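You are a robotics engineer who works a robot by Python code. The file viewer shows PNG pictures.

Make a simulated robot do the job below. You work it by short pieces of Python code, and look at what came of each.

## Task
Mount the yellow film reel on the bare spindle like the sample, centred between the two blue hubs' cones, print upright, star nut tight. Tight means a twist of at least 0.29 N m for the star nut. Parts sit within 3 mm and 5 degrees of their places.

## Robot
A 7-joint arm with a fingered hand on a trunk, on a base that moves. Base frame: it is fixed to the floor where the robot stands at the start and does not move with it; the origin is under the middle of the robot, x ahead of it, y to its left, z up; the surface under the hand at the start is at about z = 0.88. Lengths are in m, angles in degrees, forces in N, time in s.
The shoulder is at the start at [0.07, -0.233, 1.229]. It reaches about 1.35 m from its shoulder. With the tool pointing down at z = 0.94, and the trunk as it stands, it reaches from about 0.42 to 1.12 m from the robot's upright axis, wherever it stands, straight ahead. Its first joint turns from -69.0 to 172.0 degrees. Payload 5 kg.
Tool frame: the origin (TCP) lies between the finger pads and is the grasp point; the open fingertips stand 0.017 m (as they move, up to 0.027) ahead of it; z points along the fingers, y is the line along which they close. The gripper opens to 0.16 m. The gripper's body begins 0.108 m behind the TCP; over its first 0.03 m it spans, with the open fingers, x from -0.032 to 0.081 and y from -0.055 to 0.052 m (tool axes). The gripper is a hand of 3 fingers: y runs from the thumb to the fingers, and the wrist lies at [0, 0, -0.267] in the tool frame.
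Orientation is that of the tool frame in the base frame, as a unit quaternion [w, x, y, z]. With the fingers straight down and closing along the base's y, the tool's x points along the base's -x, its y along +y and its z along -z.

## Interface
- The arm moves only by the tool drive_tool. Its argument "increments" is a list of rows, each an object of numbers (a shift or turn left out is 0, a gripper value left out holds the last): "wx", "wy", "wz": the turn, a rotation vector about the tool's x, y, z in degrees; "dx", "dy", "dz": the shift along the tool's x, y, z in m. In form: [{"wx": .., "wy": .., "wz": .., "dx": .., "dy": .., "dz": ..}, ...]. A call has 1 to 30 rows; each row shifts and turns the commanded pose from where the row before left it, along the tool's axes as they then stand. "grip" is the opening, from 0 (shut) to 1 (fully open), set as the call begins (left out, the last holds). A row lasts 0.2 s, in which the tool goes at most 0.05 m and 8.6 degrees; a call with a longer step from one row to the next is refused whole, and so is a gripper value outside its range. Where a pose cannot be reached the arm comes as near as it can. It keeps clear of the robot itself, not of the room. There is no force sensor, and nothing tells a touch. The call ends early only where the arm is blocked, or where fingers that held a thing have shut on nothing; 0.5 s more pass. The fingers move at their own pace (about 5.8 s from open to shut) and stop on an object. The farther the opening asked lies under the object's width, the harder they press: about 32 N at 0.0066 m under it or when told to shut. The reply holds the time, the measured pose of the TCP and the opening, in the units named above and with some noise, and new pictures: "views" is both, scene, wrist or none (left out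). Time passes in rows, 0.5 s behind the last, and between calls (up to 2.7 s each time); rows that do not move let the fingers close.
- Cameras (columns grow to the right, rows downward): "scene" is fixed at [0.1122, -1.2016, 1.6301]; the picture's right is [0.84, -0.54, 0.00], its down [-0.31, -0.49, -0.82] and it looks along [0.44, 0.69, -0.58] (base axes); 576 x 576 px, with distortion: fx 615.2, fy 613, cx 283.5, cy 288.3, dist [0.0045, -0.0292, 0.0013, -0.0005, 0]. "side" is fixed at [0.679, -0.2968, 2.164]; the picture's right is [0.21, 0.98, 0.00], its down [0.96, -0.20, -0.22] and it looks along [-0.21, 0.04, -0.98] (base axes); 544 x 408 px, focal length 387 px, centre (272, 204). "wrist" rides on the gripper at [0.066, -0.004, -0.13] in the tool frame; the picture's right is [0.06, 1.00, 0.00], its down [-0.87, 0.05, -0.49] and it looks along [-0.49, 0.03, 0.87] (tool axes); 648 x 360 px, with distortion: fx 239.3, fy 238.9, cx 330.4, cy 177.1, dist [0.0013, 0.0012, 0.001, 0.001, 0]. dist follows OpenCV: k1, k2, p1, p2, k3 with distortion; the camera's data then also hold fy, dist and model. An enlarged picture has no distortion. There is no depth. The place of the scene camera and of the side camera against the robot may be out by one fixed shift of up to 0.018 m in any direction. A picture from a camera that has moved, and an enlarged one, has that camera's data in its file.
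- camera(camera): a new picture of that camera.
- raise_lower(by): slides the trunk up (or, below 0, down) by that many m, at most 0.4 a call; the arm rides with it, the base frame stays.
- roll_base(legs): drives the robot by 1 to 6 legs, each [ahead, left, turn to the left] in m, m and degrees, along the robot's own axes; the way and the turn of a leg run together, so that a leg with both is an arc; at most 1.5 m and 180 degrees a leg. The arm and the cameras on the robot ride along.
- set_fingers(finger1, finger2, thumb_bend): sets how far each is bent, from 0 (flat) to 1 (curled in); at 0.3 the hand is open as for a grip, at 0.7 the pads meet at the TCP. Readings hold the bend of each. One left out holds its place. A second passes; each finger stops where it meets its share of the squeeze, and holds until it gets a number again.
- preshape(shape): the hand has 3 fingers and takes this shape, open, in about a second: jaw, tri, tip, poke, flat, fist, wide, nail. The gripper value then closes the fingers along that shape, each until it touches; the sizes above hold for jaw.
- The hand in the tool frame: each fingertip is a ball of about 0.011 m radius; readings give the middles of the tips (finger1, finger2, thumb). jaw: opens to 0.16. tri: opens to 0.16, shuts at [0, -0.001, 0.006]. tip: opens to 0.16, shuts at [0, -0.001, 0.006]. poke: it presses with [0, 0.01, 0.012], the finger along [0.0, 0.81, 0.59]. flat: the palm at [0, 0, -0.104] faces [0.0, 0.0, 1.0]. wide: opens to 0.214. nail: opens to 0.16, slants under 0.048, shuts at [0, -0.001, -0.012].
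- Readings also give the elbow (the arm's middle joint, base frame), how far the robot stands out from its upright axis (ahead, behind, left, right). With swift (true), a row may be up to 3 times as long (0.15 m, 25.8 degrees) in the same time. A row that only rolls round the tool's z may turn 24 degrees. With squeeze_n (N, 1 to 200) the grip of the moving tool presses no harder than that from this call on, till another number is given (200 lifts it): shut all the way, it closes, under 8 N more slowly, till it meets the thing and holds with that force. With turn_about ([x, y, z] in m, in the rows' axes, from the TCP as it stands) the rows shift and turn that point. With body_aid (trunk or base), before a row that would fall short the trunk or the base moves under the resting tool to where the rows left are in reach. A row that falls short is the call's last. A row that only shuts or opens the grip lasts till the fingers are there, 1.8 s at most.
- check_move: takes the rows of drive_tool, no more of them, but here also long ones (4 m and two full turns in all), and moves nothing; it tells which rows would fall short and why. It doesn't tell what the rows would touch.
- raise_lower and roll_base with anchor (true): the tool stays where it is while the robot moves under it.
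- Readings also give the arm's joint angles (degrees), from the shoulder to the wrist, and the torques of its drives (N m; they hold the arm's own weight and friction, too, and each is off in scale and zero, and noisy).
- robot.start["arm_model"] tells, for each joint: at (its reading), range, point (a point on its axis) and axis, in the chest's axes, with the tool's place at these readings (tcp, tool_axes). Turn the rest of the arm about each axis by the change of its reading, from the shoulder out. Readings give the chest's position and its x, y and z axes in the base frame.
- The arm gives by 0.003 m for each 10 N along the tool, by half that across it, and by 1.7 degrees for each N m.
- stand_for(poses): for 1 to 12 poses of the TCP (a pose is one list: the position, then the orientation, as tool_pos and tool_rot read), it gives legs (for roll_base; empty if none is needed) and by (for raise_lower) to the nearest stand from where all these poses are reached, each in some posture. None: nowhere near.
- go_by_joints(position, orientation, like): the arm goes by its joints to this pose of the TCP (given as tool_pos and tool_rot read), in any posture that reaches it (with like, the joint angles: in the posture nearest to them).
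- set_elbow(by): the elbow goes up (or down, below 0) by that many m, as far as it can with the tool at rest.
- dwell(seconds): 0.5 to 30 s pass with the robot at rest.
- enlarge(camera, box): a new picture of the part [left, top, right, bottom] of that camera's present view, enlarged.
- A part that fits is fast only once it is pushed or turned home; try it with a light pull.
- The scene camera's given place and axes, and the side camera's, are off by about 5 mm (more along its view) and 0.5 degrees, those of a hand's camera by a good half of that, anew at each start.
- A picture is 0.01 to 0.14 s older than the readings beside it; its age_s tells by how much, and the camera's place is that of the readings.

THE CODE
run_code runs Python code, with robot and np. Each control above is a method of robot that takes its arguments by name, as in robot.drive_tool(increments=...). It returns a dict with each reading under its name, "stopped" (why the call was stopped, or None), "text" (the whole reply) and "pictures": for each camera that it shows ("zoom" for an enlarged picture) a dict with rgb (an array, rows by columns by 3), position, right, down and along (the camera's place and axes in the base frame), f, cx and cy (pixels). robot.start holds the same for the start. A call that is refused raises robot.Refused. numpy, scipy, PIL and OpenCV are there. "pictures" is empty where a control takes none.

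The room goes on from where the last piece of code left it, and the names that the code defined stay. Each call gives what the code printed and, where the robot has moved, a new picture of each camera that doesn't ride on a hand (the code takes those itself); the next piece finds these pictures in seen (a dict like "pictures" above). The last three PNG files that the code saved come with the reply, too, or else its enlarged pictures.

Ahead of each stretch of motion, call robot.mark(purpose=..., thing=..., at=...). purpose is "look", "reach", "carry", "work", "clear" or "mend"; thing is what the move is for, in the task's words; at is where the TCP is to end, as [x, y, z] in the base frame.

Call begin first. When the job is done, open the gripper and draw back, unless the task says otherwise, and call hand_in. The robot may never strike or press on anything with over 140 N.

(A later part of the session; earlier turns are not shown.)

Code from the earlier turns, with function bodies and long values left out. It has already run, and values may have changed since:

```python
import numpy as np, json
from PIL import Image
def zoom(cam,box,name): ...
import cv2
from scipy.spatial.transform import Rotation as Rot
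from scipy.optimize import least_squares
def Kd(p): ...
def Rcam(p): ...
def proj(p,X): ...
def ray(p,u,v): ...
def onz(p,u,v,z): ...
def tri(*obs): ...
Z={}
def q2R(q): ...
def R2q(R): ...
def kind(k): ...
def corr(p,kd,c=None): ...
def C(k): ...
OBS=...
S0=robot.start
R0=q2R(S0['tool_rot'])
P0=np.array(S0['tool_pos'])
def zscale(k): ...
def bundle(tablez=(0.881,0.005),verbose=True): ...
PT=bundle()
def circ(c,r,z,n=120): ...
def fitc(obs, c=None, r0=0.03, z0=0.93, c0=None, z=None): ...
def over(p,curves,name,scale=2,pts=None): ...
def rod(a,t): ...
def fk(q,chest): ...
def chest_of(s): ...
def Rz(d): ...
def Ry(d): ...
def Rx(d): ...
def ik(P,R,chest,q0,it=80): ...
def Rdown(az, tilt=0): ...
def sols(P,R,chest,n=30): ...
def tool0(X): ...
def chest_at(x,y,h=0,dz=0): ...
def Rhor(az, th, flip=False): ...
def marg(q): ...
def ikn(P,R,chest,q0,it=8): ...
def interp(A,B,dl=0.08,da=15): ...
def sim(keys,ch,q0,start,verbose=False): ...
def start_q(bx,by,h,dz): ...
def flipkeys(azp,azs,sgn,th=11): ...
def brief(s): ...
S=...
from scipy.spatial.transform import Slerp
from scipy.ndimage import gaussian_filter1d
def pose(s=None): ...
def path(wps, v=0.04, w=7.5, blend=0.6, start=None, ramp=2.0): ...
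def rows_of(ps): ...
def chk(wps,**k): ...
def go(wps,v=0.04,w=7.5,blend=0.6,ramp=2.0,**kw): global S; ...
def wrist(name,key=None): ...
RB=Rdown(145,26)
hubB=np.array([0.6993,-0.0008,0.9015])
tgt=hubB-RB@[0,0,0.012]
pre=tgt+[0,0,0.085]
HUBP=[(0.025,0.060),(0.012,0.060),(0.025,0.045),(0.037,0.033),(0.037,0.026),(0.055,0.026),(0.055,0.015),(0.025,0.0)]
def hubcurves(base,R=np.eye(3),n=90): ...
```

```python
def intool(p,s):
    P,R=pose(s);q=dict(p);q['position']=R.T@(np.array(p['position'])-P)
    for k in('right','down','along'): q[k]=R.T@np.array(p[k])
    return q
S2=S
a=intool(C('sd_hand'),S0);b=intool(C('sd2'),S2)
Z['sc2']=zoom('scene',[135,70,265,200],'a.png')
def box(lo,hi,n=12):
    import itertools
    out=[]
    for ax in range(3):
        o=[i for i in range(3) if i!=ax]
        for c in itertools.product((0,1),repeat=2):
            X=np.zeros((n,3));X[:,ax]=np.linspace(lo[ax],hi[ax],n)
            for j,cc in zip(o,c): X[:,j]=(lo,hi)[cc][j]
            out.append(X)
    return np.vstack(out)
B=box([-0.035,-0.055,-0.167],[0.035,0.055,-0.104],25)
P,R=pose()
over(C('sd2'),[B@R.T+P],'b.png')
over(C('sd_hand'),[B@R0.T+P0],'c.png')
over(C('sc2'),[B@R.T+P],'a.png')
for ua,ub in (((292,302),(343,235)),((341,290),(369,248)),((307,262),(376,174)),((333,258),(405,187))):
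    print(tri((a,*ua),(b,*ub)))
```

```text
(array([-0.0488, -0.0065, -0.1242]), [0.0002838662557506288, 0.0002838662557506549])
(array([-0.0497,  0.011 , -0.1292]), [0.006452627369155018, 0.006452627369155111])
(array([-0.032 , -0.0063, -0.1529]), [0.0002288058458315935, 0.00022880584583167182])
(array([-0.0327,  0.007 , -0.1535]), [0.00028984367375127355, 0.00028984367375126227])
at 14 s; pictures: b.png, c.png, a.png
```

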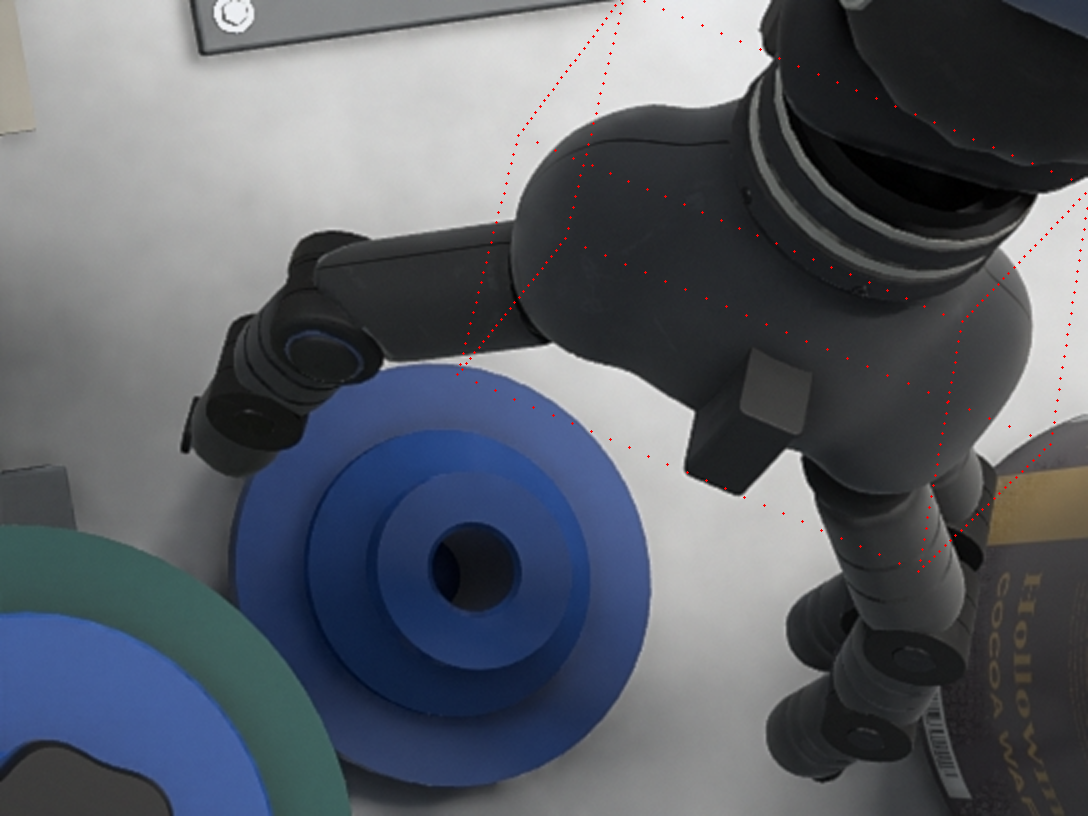

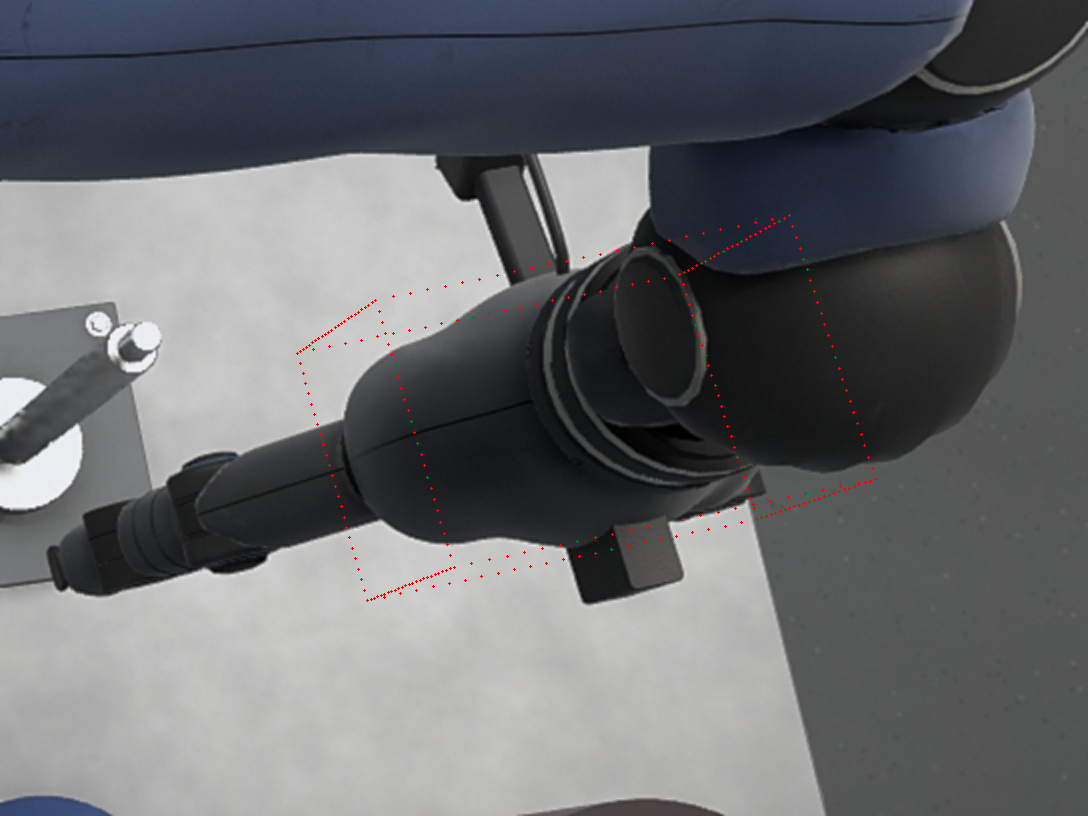

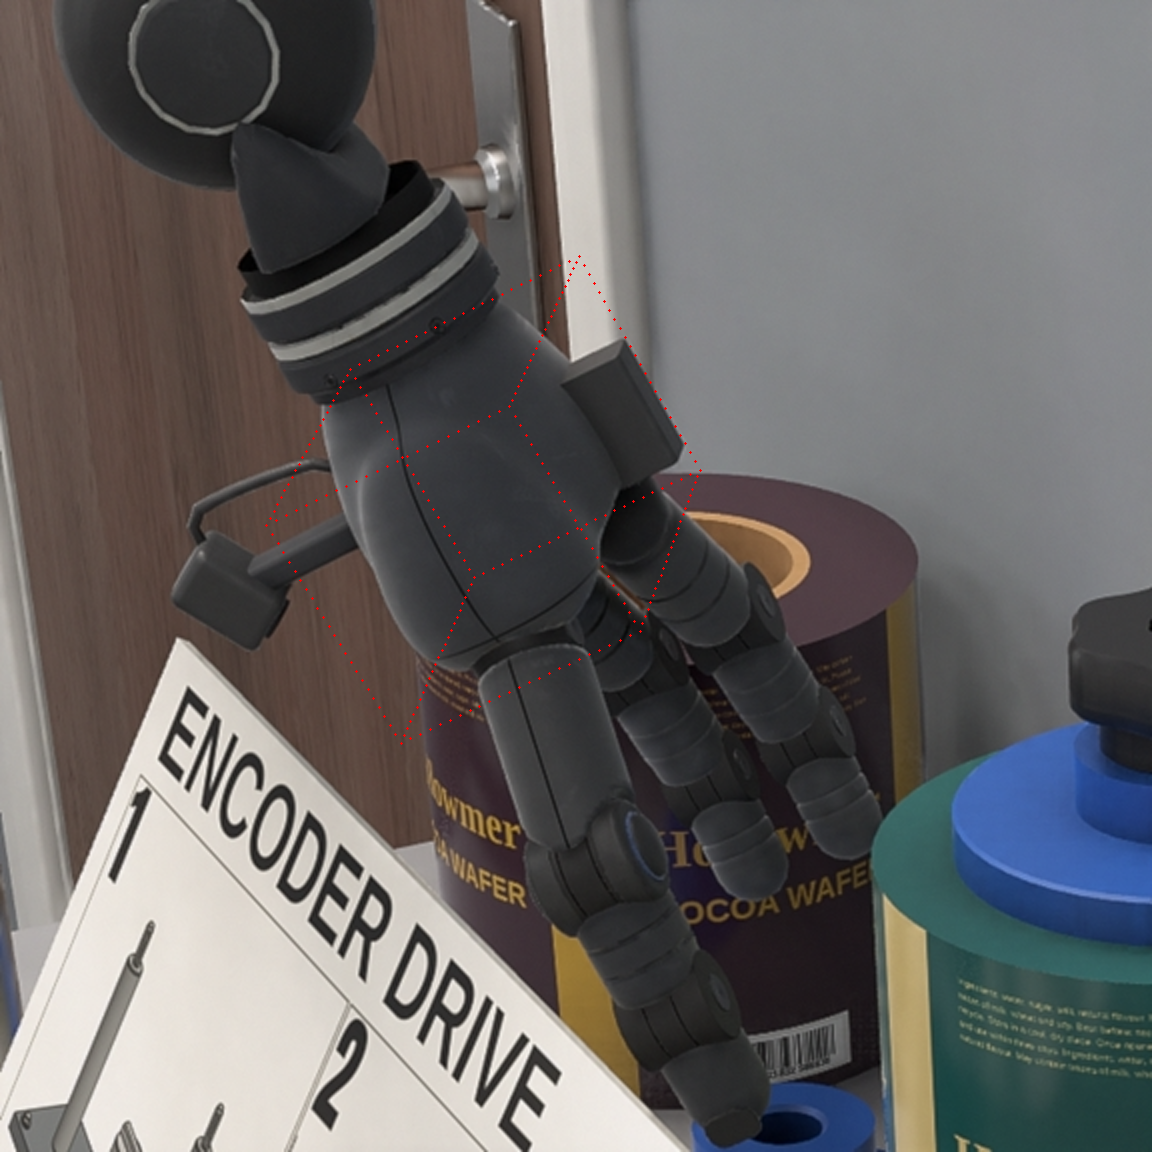

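```python
OBS['hubB'].append(('w2_hub',359.0,264.5))
OBS['wing'].append(('w2_l',160,81))
OBS['lb1']=[('w2_l',334,183),('sd_hubB',219,91),('w_hubB',104,69)]
OBS['lb2']=[('w2_l',176,270),('sd_hubB',70,112),('sc_card',200,300)]
OBS['sbolt']=[('w2_l',425,228),('w_hubB',116,149)]
P,R=pose();t2=P+np.array(S['fingertips'])@R.T
print(proj(C('sc2'),t2)*2,proj(C('sd2'),t2),proj(C('w2'),t2)*2)
PT=bundle()
print(proj(C('sc2'),t2)*2,proj(C('sd2'),t2),proj(C('w2'),t2)*2)
def ballcurve(p,c,r=0.011,n=50):
    d=c-np.array(p['position']);L=np.linalg.norm(d);d/=L
    a=np.cross(d,[0.3,0.2,1]);a/=np.linalg.norm(a);b=np.cross(d,a);t=np.linspace(0,2*np.pi,n)
    return c-d*r*r/L+r*np.sqrt(1-r*r/L/L)*(np.outer(np.cos(t),a)+np.outer(np.sin(t),b))
over(C('w2'),hubcurves(PT['hubB']-[0,0,0.06])+[ballcurve(C('w2'),c) for c in t2],'a.png')
```

```text
[[ 753.2484  862.7437]
 [ 846.2493  821.1302]
 [ 722.3046 1085.6157]] [[412.9051 315.4972]
 [403.7676 366.9085]
 [119.1633 213.2475]] [[908.4324 290.4981]
 [880.7033 372.6085]
 [403.5558 308.513 ]]
sc [-7.  -1.4 -3.5] [ 0.47  0.13 -0.16]
sd [-11.   -5.1   0.7] [-0.34  0.05  0.25]
w [-0.1  1.3  1.8] [ 0.19 -0.48 -0.12]
hubA [ 0.421  -0.8234  0.9397] [3.1 3.9 1.7] [[-0.0, 0.0], [-0.0, 0.0]]
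hubB [ 0.6989 -0.      0.9397] [1.3 1.2 1.6] [[-0.2, 0.0], [-0.2, 0.2], [0.8, 0.8], [-0.3, -0.0]]
spin [0.4949 0.0388 1.1157] [1.2 1.3 1.3] [[-0.4, -0.2], [-0.2, 1.0], [0.2, -0.4]]
snut [ 0.7381 -0.1485  1.125 ] [1.3 1.7 1.3] [[-0.3, -0.0], [-0.1, 0.3]]
nut [ 0.6703 -0.3098  0.9082] [1.5 2.  1.9] [[-0.1, -0.3], [-0.6, 0.4], [0.5, -0.6]]
h1 [ 0.579  -0.4138  0.9266] [1.8 2.3 1.8] [[-0.1, 0.1], [-0.1, 0.4], [0.2, -0.2]]
h2 [ 0.729  -0.4238  0.9264] [1.7 2.5 1.8] [[-0.1, -0.2], [-0.2, -0.1], [-0.1, 0.3]]
pc1 [ 0.5646 -0.3838  0.9259] [1.7 2.2 1.8] [[-0.3, -0.1], [-0.9, -0.1], [0.3, 0.4]]
pc2 [ 0.5604 -0.441   0.9262] [1.8 2.4 1.8] [[0.1, -0.1], [-0.0, 0.4], [0.1, -0.8]]
lab [ 0.6543 -0.4186  0.9968] [1.7 2.3 1.5] [[0.3, -0.0], [-0.1, -0.7], [0.1, 0.3]]
post1 [ 0.44   -0.5446  1.0038] [2.3 2.8 1.6] [[-0.6, -0.0], [-0.2, 0.6]]
post2 [ 0.4301 -0.6947  1.0038] [2.8 3.4 1.6] [[-0.2, -0.0], [-0.1, 0.2]]
b1 [ 0.3928 -0.717   0.89  ] [2.9 3.5 2. ] [[0.2, -0.1], [-0.0, -0.3]]
b2 [ 0.4626 -0.7215  0.8901] [2.8 3.5 2. ] [[0.4, -0.2], [0.0, -0.5]]
b3 [ 0.4764 -0.522   0.8903] [2.2 2.8 2. ] [[0.6, 0.3], [0.4, -0.4]]
cb1 [ 0.5333 -0.4938  0.8815] [2.1 2.7 2. ] [[-0.5, 0.1], [-0.1, 0.5]]
cb2 [ 0.5603 -0.074   0.8815] [1.5 1.5 2.1] [[-0.2, 0.1], [0.2, -0.2]]
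ct1 [ 0.5189 -0.072   1.1446] [1.2 1.3 1.2] [[-0.1, 0.4], [0.0, -1.7], [0.6, -0.3]]
ct2 [ 0.492  -0.4914  1.145 ] [2.1 2.6 1.3] [[-0.1, 0.3], [0.2, 0.3]]
brown [0.7693 0.1963 1.0191] [1.6 1.6 1.7] [[0.2, 0.2], [-0.1, -0.3], [0.1, 0.4]]
sb1 [ 0.541  -0.0143  0.8908] [1.4 1.4 2.1] [[-0.7, -0.3], [0.4, 0.1]]
wing [ 0.6009 -0.1246  0.8903] [1.4 1.6 1.8] [[-1.1, -0.3], [0.6, 0.1], [0.1, -0.1]]
sb2 [0.4473 0.0927 0.8909] [1.7 1.6 2. ] [[-0.4, 0.1], [-0.0, 0.5]]
lb1 [ 0.6516 -0.0925  0.9079] [1.2 1.5 1.8] [[0.2, -0.3], [0.1, -0.8], [-1.5, 1.5]]
lb2 [ 0.6448 -0.1906  0.907 ] [1.3 1.9 1.6] [[-0.3, 0.3], [3.2, -1.7], [0.8, 0.4]]
sbolt [ 0.691  -0.0941  0.8906] [1.4 2.  2.7] [[0.3, 0.3], [-0.2, -1.5]]
[-0.4  1.3]
[1.  0.4]
[ 4.3 -1.3]
[[ 755.4543  862.4652]
 [ 848.4904  820.7096]
 [ 724.9483 1085.8515]] [[412.133  316.934 ]
 [403.017  368.3857]
 [118.0735 214.6115]] [[907.6609 291.1135]
 [880.0017 373.3739]
 [401.6053 309.3863]]
at 14 s; pictures: a.png
```

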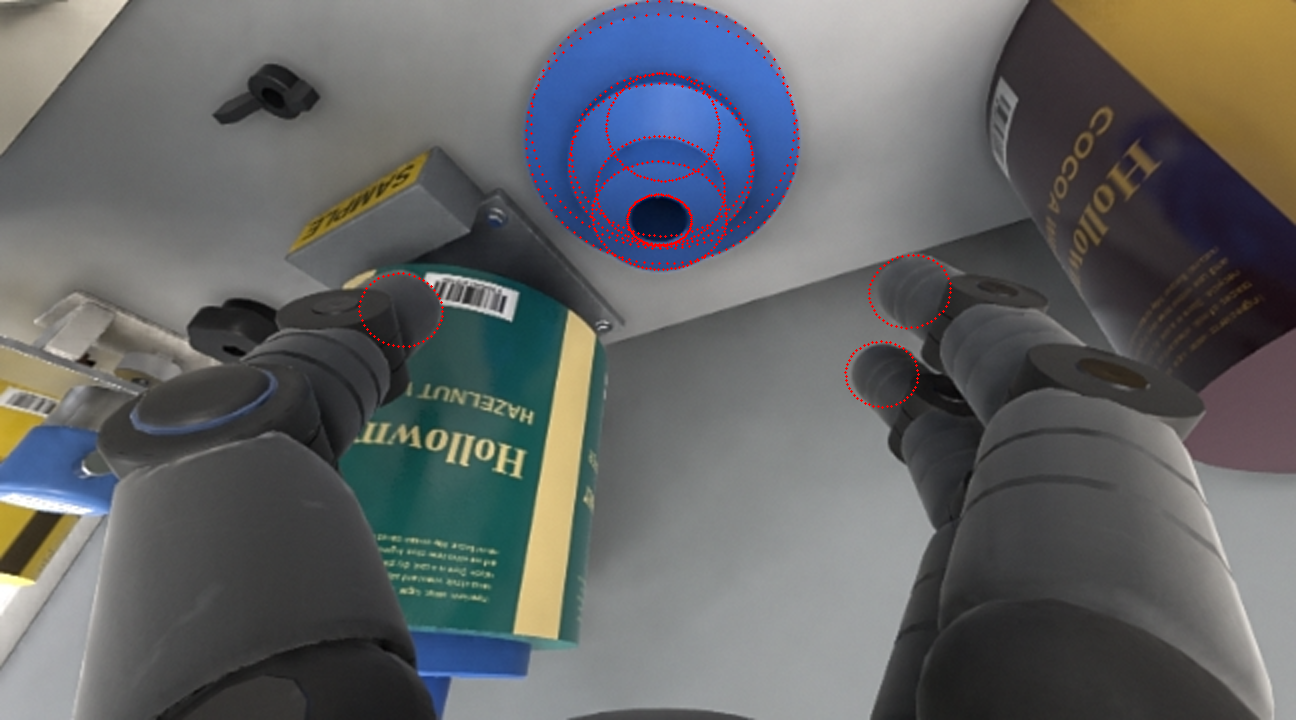

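```python
r=robot.camera(camera='wrist');print(r['text']);print(r['pictures']['wrist']['position'],Z['w2']['position'],Z['w2_hub']['position'])
print(robot.check_move(increments=[{'dz':0.0}])['text'], t2)
```

```text
taken
[0.5973 0.0664 1.0826] [0.5973 0.0664 1.0826] [0.5973 0.0664 1.0826]
every row is in reach
fingertips at the last pose, as now bent (base frame): [[0.73, 0.071, 0.986], [0.752, 0.056, 0.999], [0.652, -0.062, 0.994]] [[ 0.731   0.0708  0.9819]
 [ 0.7532  0.0556  0.9947]
 [ 0.6527 -0.0621  0.9905]]
at 14 s; pictures: scene, side
```

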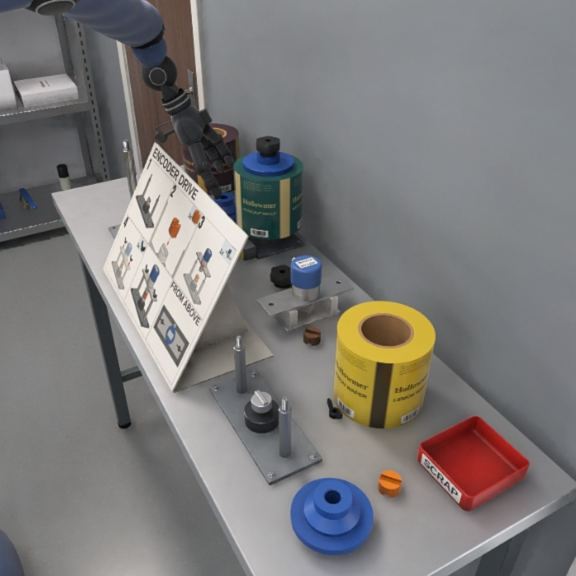

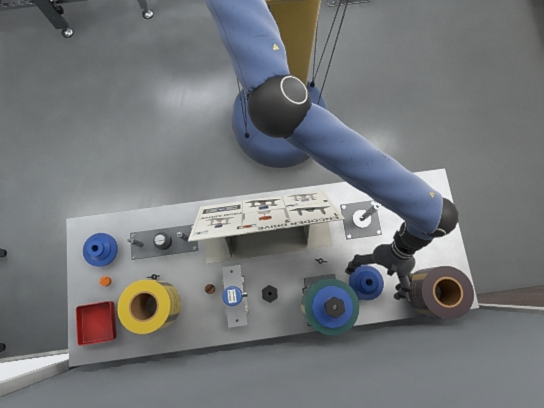

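```python
def tips(s=None):
    s=S if s is None else s
    P,R=pose(s);return P+np.array(s['fingertips'])@R.T
RB=Rdown(145,30)
tgt=np.array([0.6989,0.0,0.9012])-RB@[0,0,0.0062]
go([(tgt,RB)],v=0.025)
print(tips())
wrist('x.png','w3');over(C('w3'),hubcurves(PT['hubB']-[0,0,0.06]),'a.png')
```

```text
6 rows; err mm [ 0.1 -0.3  3.7] deg [-0.1   0.24 -0.35]
{'stopped': None, 'time_s': 15.9, 'tool_pos': [0.6965, 0.0015, 0.9103], 'tool_rot': [0.245, 0.293, 0.921, -0.08], 'gripper_width': 0.1311, 'bend': [0.37, 0.37, 0.38], 'fingertips': [[0.0146, 0.0758, 0.0073], [-0.0152, 0.0761, 0.0075], [0.0, -0.0779, 0.005]], 'joint angles': [80.8, -12.5, -121.0, 47.3, -65.0, -17.9, 95.6], 'joint torques': [53.9, -2.7, 10.87, -6.95, -0.17, -0.71, -0.37], 'elbow': [0.3133, -0.1921, 1.426], 'robot x, y, heading': [-0.2766, -0.0614, -5.1]}
[[ 0.733   0.0685  0.8964]
 [ 0.7543  0.0538  0.9111]
 [ 0.6534 -0.0635  0.9063]]
at 16 s; pictures: scene, side, x.png, a.png
```

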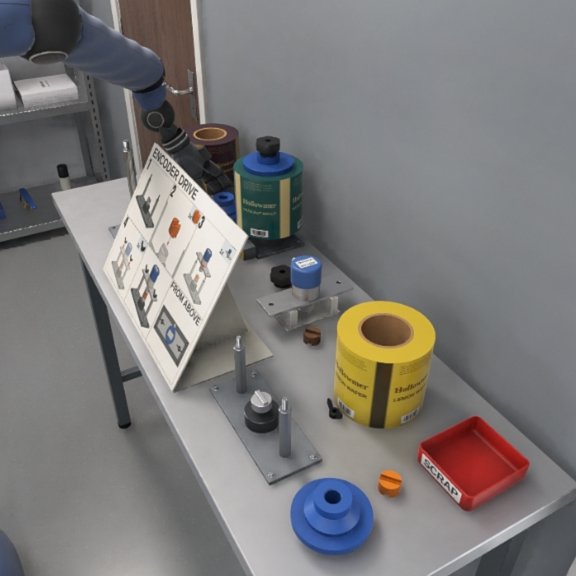

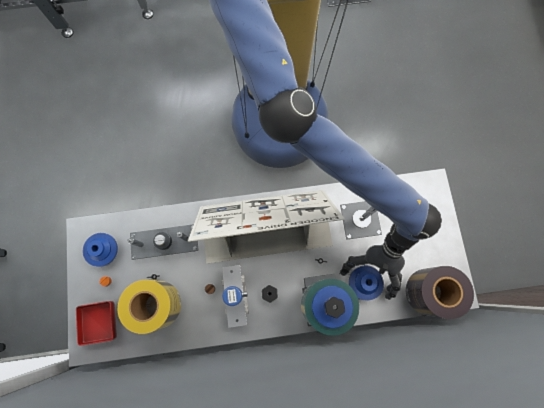

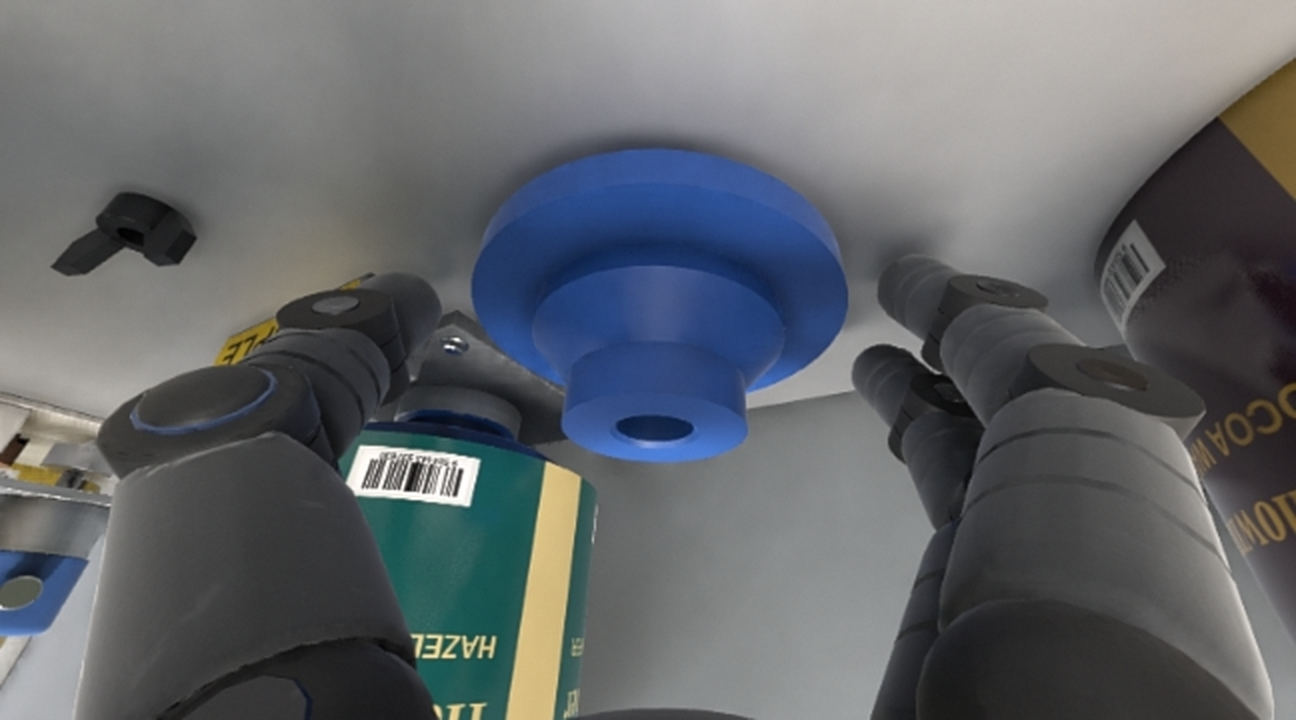

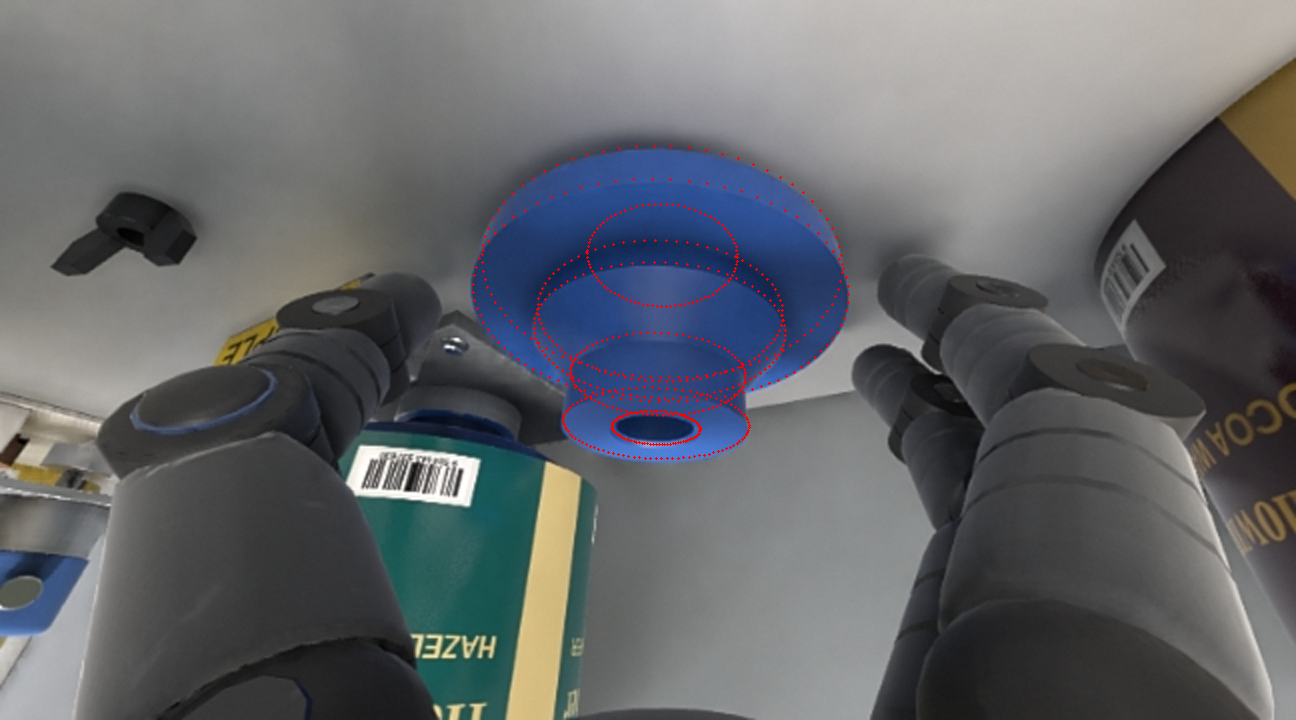

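```python
import re
def cmdpose():
    t=robot.check_move(increments=[{'dz':0.0}])['text']
    T=np.array(json.loads(t[t.index('[['):t.rindex(']]')+2]))
    P,R=pose();return P+(T-tips()).mean(0),R
def go(wps,v=0.04,w=7.5,blend=0.6,ramp=2.0,hold=0,start=None,**kw):
    global S,CMD
    ps=path(wps,v,w,blend,start=cmdpose() if start is None else start,ramp=ramp);rows=rows_of(ps)+[{'dz':0.0}]*hold
    for i in range(0,len(rows),30):
        S=robot.drive_tool(increments=rows[i:i+30],**kw)
        if S['stopped']: print('STOPPED',S['stopped']);break
    P,R=pose();CMD=ps[-1]
    print(len(rows),'rows; err mm',np.round((P-ps[-1][0])*1000,1),'deg',np.round(np.degrees(Rot.from_matrix(R@ps[-1][1].T).as_rotvec()),2))
    brief(S)
print(cmdpose()[0],pose()[0],tgt)
go([(tgt,RB)],hold=5,grip=0.0,squeeze_n=25)
print(tips())
wrist('x.png','w4');over(C('w4'),hubcurves(PT['hubB']-[0,0,0.06]),'a.png')
```

```text
[0.6956 0.0016 0.9107] [0.6965 0.0015 0.9103] [0.6964 0.0018 0.9066]
6 rows; err mm [ 1.4  0.6 -1.5] deg [ 0.19 -0.55  0.4 ]
{'stopped': None, 'time_s': 17.5, 'tool_pos': [0.6978, 0.0024, 0.9051], 'tool_rot': [0.251, 0.288, 0.921, -0.074], 'gripper_width': 0.1031, 'bend': [0.45, 0.45, 0.43], 'fingertips': [[0.0142, 0.0604, 0.0065], [-0.015, 0.0608, 0.0062], [0.0003, -0.0653, 0.0059]], 'joint angles': [80.1, -11.7, -119.5, 47.8, -64.6, -20.1, 94.6], 'joint torques': [52.2, -4.25, 10.83, -7.29, -0.58, -0.68, -0.33], 'elbow': [0.3125, -0.2021, 1.4173], 'robot x, y, heading': [-0.2766, -0.0614, -5.1]}
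[[ 0.7248  0.0573  0.8928]
 [ 0.7455  0.0433  0.9078]
 [ 0.663  -0.0529  0.8993]]
at 17 s; pictures: scene, side, x.png, a.png
```

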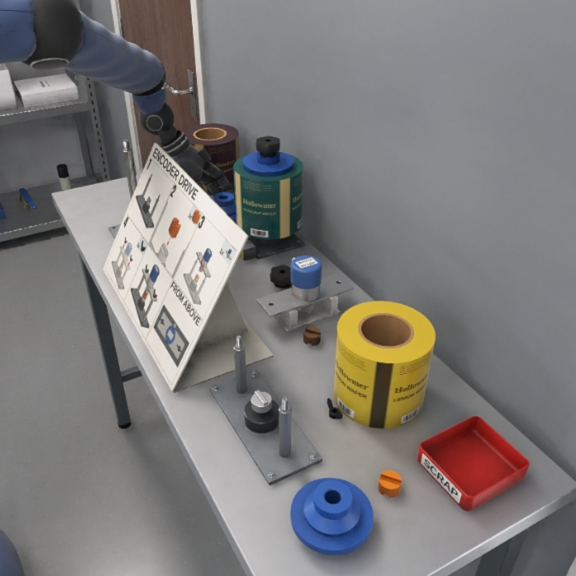

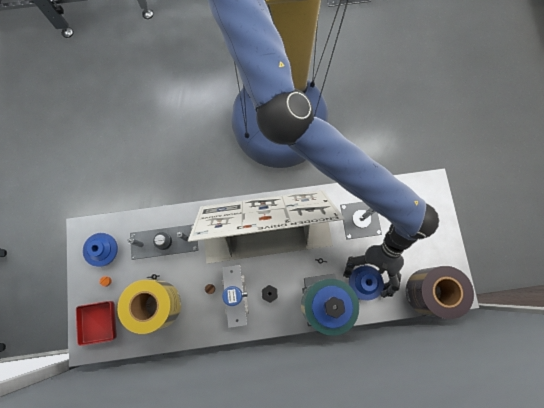

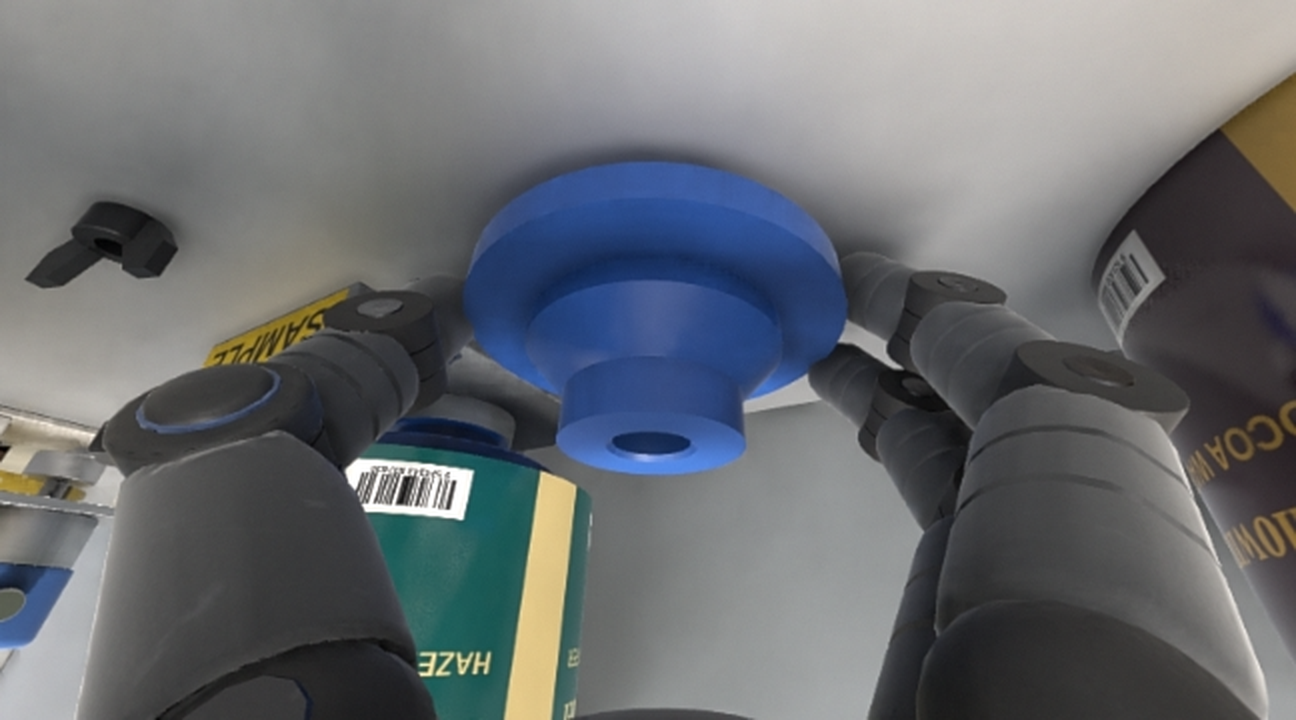

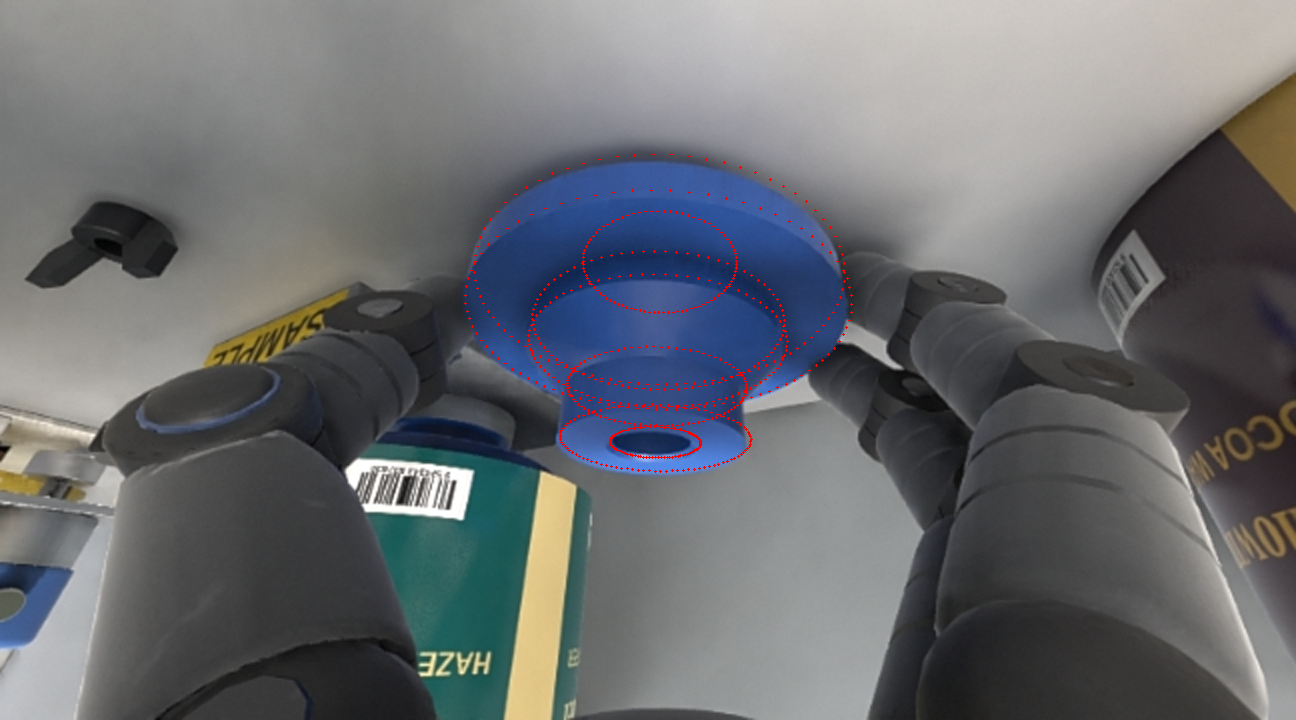

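```python
SP=PT['spin'].copy()
hub_t=np.array([0,-0.001,0.0062])  # flange middle in the tool frame
RS=Rdown(152,30)
over_sp=np.array([SP[0],SP[1],SP[2]+0.0205+0.015])-RS@hub_t
robot.mark(purpose='carry',thing='lower blue hub',at=[float(x) for x in np.array([SP[0],SP[1],0.9215])-RS@hub_t])
go([(tgt+[0,0.005,0.07],RB),([0.675,0.025,1.12],RB),([0.60,0.045,1.19],Rdown(148,30)),(over_sp+[0.02,0,0.02],RS),(over_sp,RS)],start=CMD,hold=1)
wrist('a.png','w5')
Z['sd5']=zoom('side',[335,175,425,243],'b.png')
Z['sc5']=zoom('scene',[75,75,175,175],'c.png')
```

```text
14 rows; err mm [ 0.  -1.8 -2.4] deg [ 0.02 -0.45  0.25]
{'stopped': None, 'time_s': 20.7, 'tool_pos': [0.4927, 0.0393, 1.1542], 'tool_rot': [0.255, 0.232, 0.937, -0.061], 'gripper_width': 0.0975, 'bend': [0.46, 0.46, 0.45], 'fingertips': [[0.0148, 0.0592, 0.0066], [-0.0149, 0.059, 0.0061], [-0.0003, -0.063, 0.0042]], 'joint angles': [110.7, -8.8, -121.0, 98.1, -72.2, -8.7, 127.9], 'joint torques': [45.5, 8.55, 16.07, -10.28, -1.55, -0.77, -0.4], 'elbow': [0.2993, -0.2267, 1.7059], 'robot x, y, heading': [-0.2766, -0.0614, -5.1]}
at 21 s; pictures: scene, side, a.png, b.png, c.png
```

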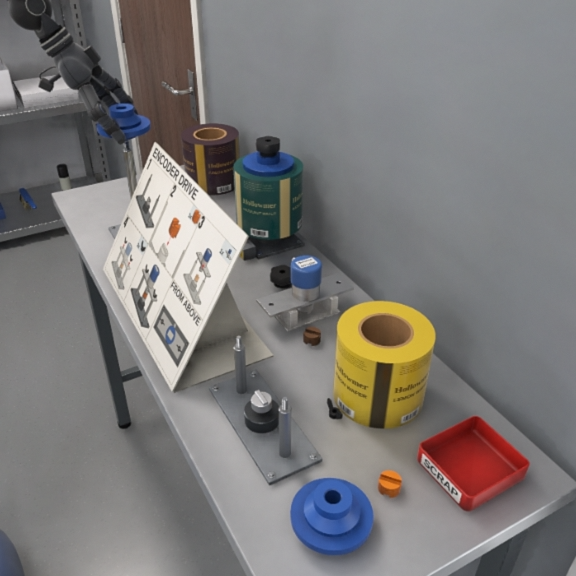

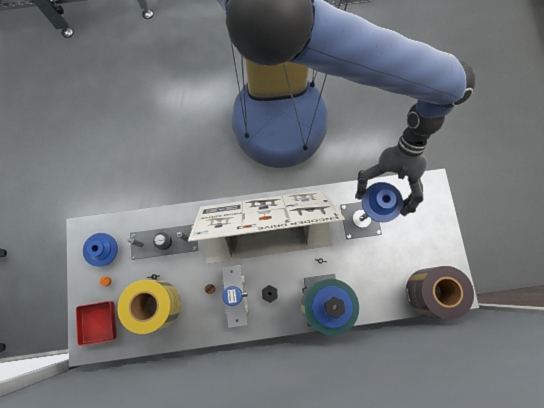

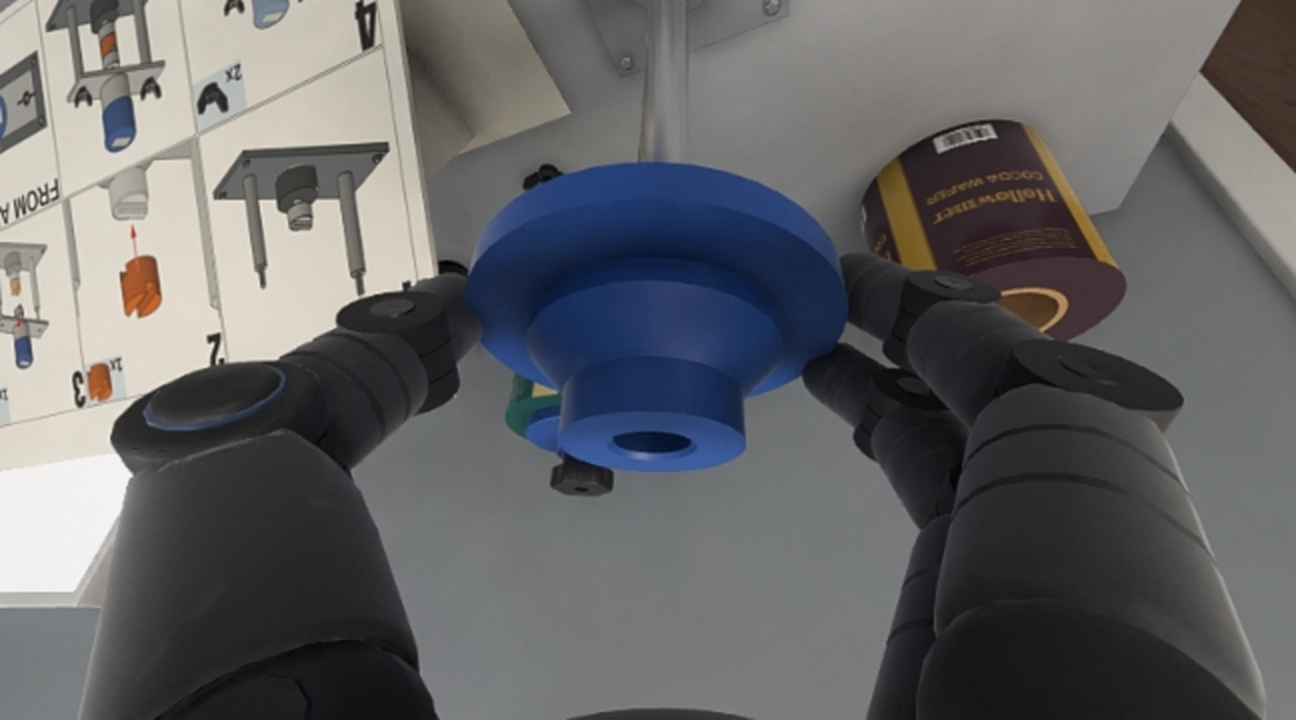

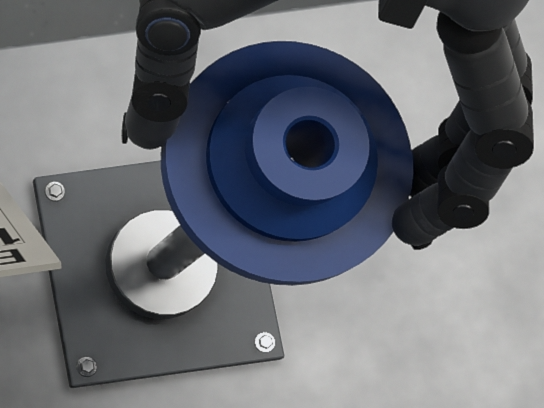

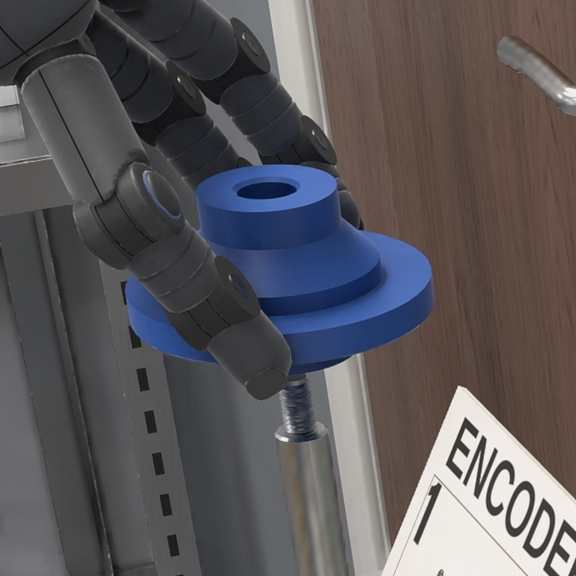

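```python
from scipy.ndimage import map_coordinates
def axisR(a):  # a: tilt (dx/dz, dy/dz) rotation
    return Rot.from_rotvec([-a[1],a[0],0]).as_matrix()
def visible(Xl,caml,inside):
    d=caml-Xl;d/=np.linalg.norm(d,axis=1)[:,None]
    s=np.arange(0.0015,0.2,0.001)
    Q=Xl[:,None,:]+d[:,None,:]*s[None,:,None]
    return ~inside(np.hypot(Q[...,0],Q[...,1]),Q[...,2]).any(1)
def hub_inside(r,z):
    R=np.interp(z,[0,0.0152,0.01521,0.0258,0.02581,0.033,0.046,0.06],[0.025,0.025,0.055,0.055,0.037,0.037,0.025,0.025])
    return (z>0.0002)&(z<0.0598)&(r<R-0.0002)&(r>0.0123)
HUBP=[(0.025,0.060),(0.0105,0.0585),(0.025,0.046),(0.0374,0.033),(0.0374,0.026),(0.055,0.026),(0.055,0.015),(0.025,0.0),(0.025,0.015),(0.0105,0.0015)]
def edges(p,base,R,prof,inside,rng_px,n=90,thr=2.0):
    im=cv2.GaussianBlur(p['rgb'].astype(np.float32),(0,0),0.9);H,Wd=im.shape[:2]
    caml=R.T@(np.array(p['position'])-base);out=[]
    for j,(r,z) in enumerate(prof):
        t=np.linspace(0,2*np.pi,n,endpoint=False)
        Xl=np.c_[r*np.cos(t),r*np.sin(t),np.full(n,z)];X2=np.c_[r*np.cos(t+.01),r*np.sin(t+.01),np.full(n,z)]
        vis=visible(Xl,caml,inside)
        uv=proj(p,Xl@R.T+base);tg=proj(p,X2@R.T+base)-uv;tg/=np.linalg.norm(tg,axis=1)[:,None];nr=np.c_[tg[:,1],-tg[:,0]]
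        s=np.arange(-rng_px-1,rng_px+1.01,0.25)
        for i in np.where(vis)[0]:
            q=uv[i]+s[:,None]*nr[i]
            if q.min()<1 or q[:,0].max()>Wd-2 or q[:,1].max()>H-2: continue
            c=np.array([map_coordinates(im[...,k],[q[:,1],q[:,0]],order=1) for k in range(3)]).T
            g=np.linalg.norm(c[4:]-c[:-4],axis=1);k=g.argmax()
            if g[k]>thr and 0<k<len(g)-1: out.append((j,t[i],*(uv[i]+s[k+2]*nr[i]),*nr[i]))
    return np.array(out).reshape(-1,6)
def fitrev(pics,base,prof=None,inside=hub_inside,R0_=np.eye(3),tilt=True,ranges=(10,6,3,2),fitprof=False,a0=(0,0)):
    prof=np.array(HUBP if prof is None else prof,float);pr0=prof.copy()
    x=np.r_[base,a0].astype(float)
    for rp in ranges:
        E=[edges(p,x[:3],axisR(x[3:5])@R0_,prof,inside,rp) for p in pics]
        def res(y):
            R=axisR(y[3:5])@R0_;o=[];pr=y[5:].reshape(-1,2) if fitprof else prof
            for p,e in zip(pics,E):
                if len(e)==0: continue
                j=e[:,0].astype(int);Xl=np.c_[pr[j,0]*np.cos(e[:,1]),pr[j,0]*np.sin(e[:,1]),pr[j,1]]
                o.append(((proj(p,Xl@R.T+y[:3])-e[:,2:4])*e[:,4:6]).sum(1))
            if not tilt: o+= [(y[3:5]-a0)*3e3]*200
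            if fitprof: o.append((pr-pr0).ravel()/0.001)
            return np.concatenate(o)
        s=least_squares(res,np.r_[x,prof.ravel()] if fitprof else x,loss='cauchy',f_scale=max(0.6,rp/5),x_scale=0.01)
        x=s.x[:5]
        if fitprof: prof=s.x[5:].reshape(-1,2)
    ne=sum(len(e) for e in E)
    print('base',np.round(x[:3],4),'tilt deg',np.round(np.degrees(x[3:5]),2),'n',[len(e) for e in E],'med',round(float(np.median(np.abs(s.fun[:ne]))),2))
    return x[:3],axisR(x[3:5])@R0_,prof
bA,_,pr=fitrev([C('sc_hubA'),C('sd_hubA')],PT['hubA']-[0,0,0.06],tilt=False,fitprof=True,ranges=(5,3,2));print(pr)
b,R,_=fitrev([C('sc_hubA'),C('sd_hubA')],bA,pr,ranges=(3,2))
b,R,pr2=fitrev([C('w2_hub'),C('w3'),C('sd2'),C('w_hubB')],PT['hubB']-[0,0,0.06],tilt=False,fitprof=True,ranges=(4,3,2));print(pr2)
P,R=pose()
b5,R5,_=fitrev([C('sc5'),C('sd5')],P+R@hub_t-[0,0,0.0205],pr)
Z['w5z']=zoom('wrist',[170,60,490,238],'x.png')
b5w,R5w,_=fitrev([C('w5z')],b5,pr)
print(SP,cmdpose()[0],P)
HUBP=[tuple(a) for a in pr]
def spcurves(sp): return [circ(sp,0.006,sp[2],30),circ(sp,0.01,1.0935,40),circ(sp,0.01,1.05,40),circ(sp,0.01,1.0,40),circ(sp,0.01,0.95,40),circ(sp,0.03,0.901,60)]
over(C('sc5'),hubcurves(b5,R5)+spcurves(SP),'a.png');over(C('sd5'),hubcurves(b5,R5)+spcurves(SP),'b.png');over(C('w5'),hubcurves(b5,R5)+spcurves(SP),'c.png')
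```

```text
base [ 0.4209 -0.8232  0.88  ] tilt deg [ 0. -0.] n [467, 468] med 0.24
[[0.025  0.0601]
 [0.0106 0.0585]
 [0.0249 0.046 ]
 [0.0371 0.033 ]
 [0.037  0.0259]
 [0.0549 0.026 ]
 [0.0549 0.0151]
 [0.025  0.    ]
 [0.025  0.015 ]
 [0.0105 0.0015]]
base [ 0.4208 -0.8231  0.88  ] tilt deg [ 0.17 -0.11] n [468, 463] med 0.24
base [ 0.6989 -0.0004  0.8803] tilt deg [ 0. -0.] n [404, 369, 415, 474] med 0.4
[[ 0.0251  0.0603]
 [ 0.0107  0.0585]
 [ 0.0251  0.0462]
 [ 0.0372  0.0332]
 [ 0.0372  0.0253]
 [ 0.0551  0.0261]
 [ 0.0549  0.0149]
 [ 0.025  -0.    ]
 [ 0.025   0.015 ]
 [ 0.0106  0.0009]]
base [0.4948 0.0378 1.128 ] tilt deg [ 0.87 -0.62] n [361, 446] med 0.27
base [0.4943 0.0381 1.1281] tilt deg [ 0.83 -0.45] n [363] med 0.25
[0.4949 0.0388 1.1157] [0.4911 0.0401 1.1544] [0.4927 0.0393 1.1542]
at 21 s; pictures: scene, side, a.png, b.png, c.png
```

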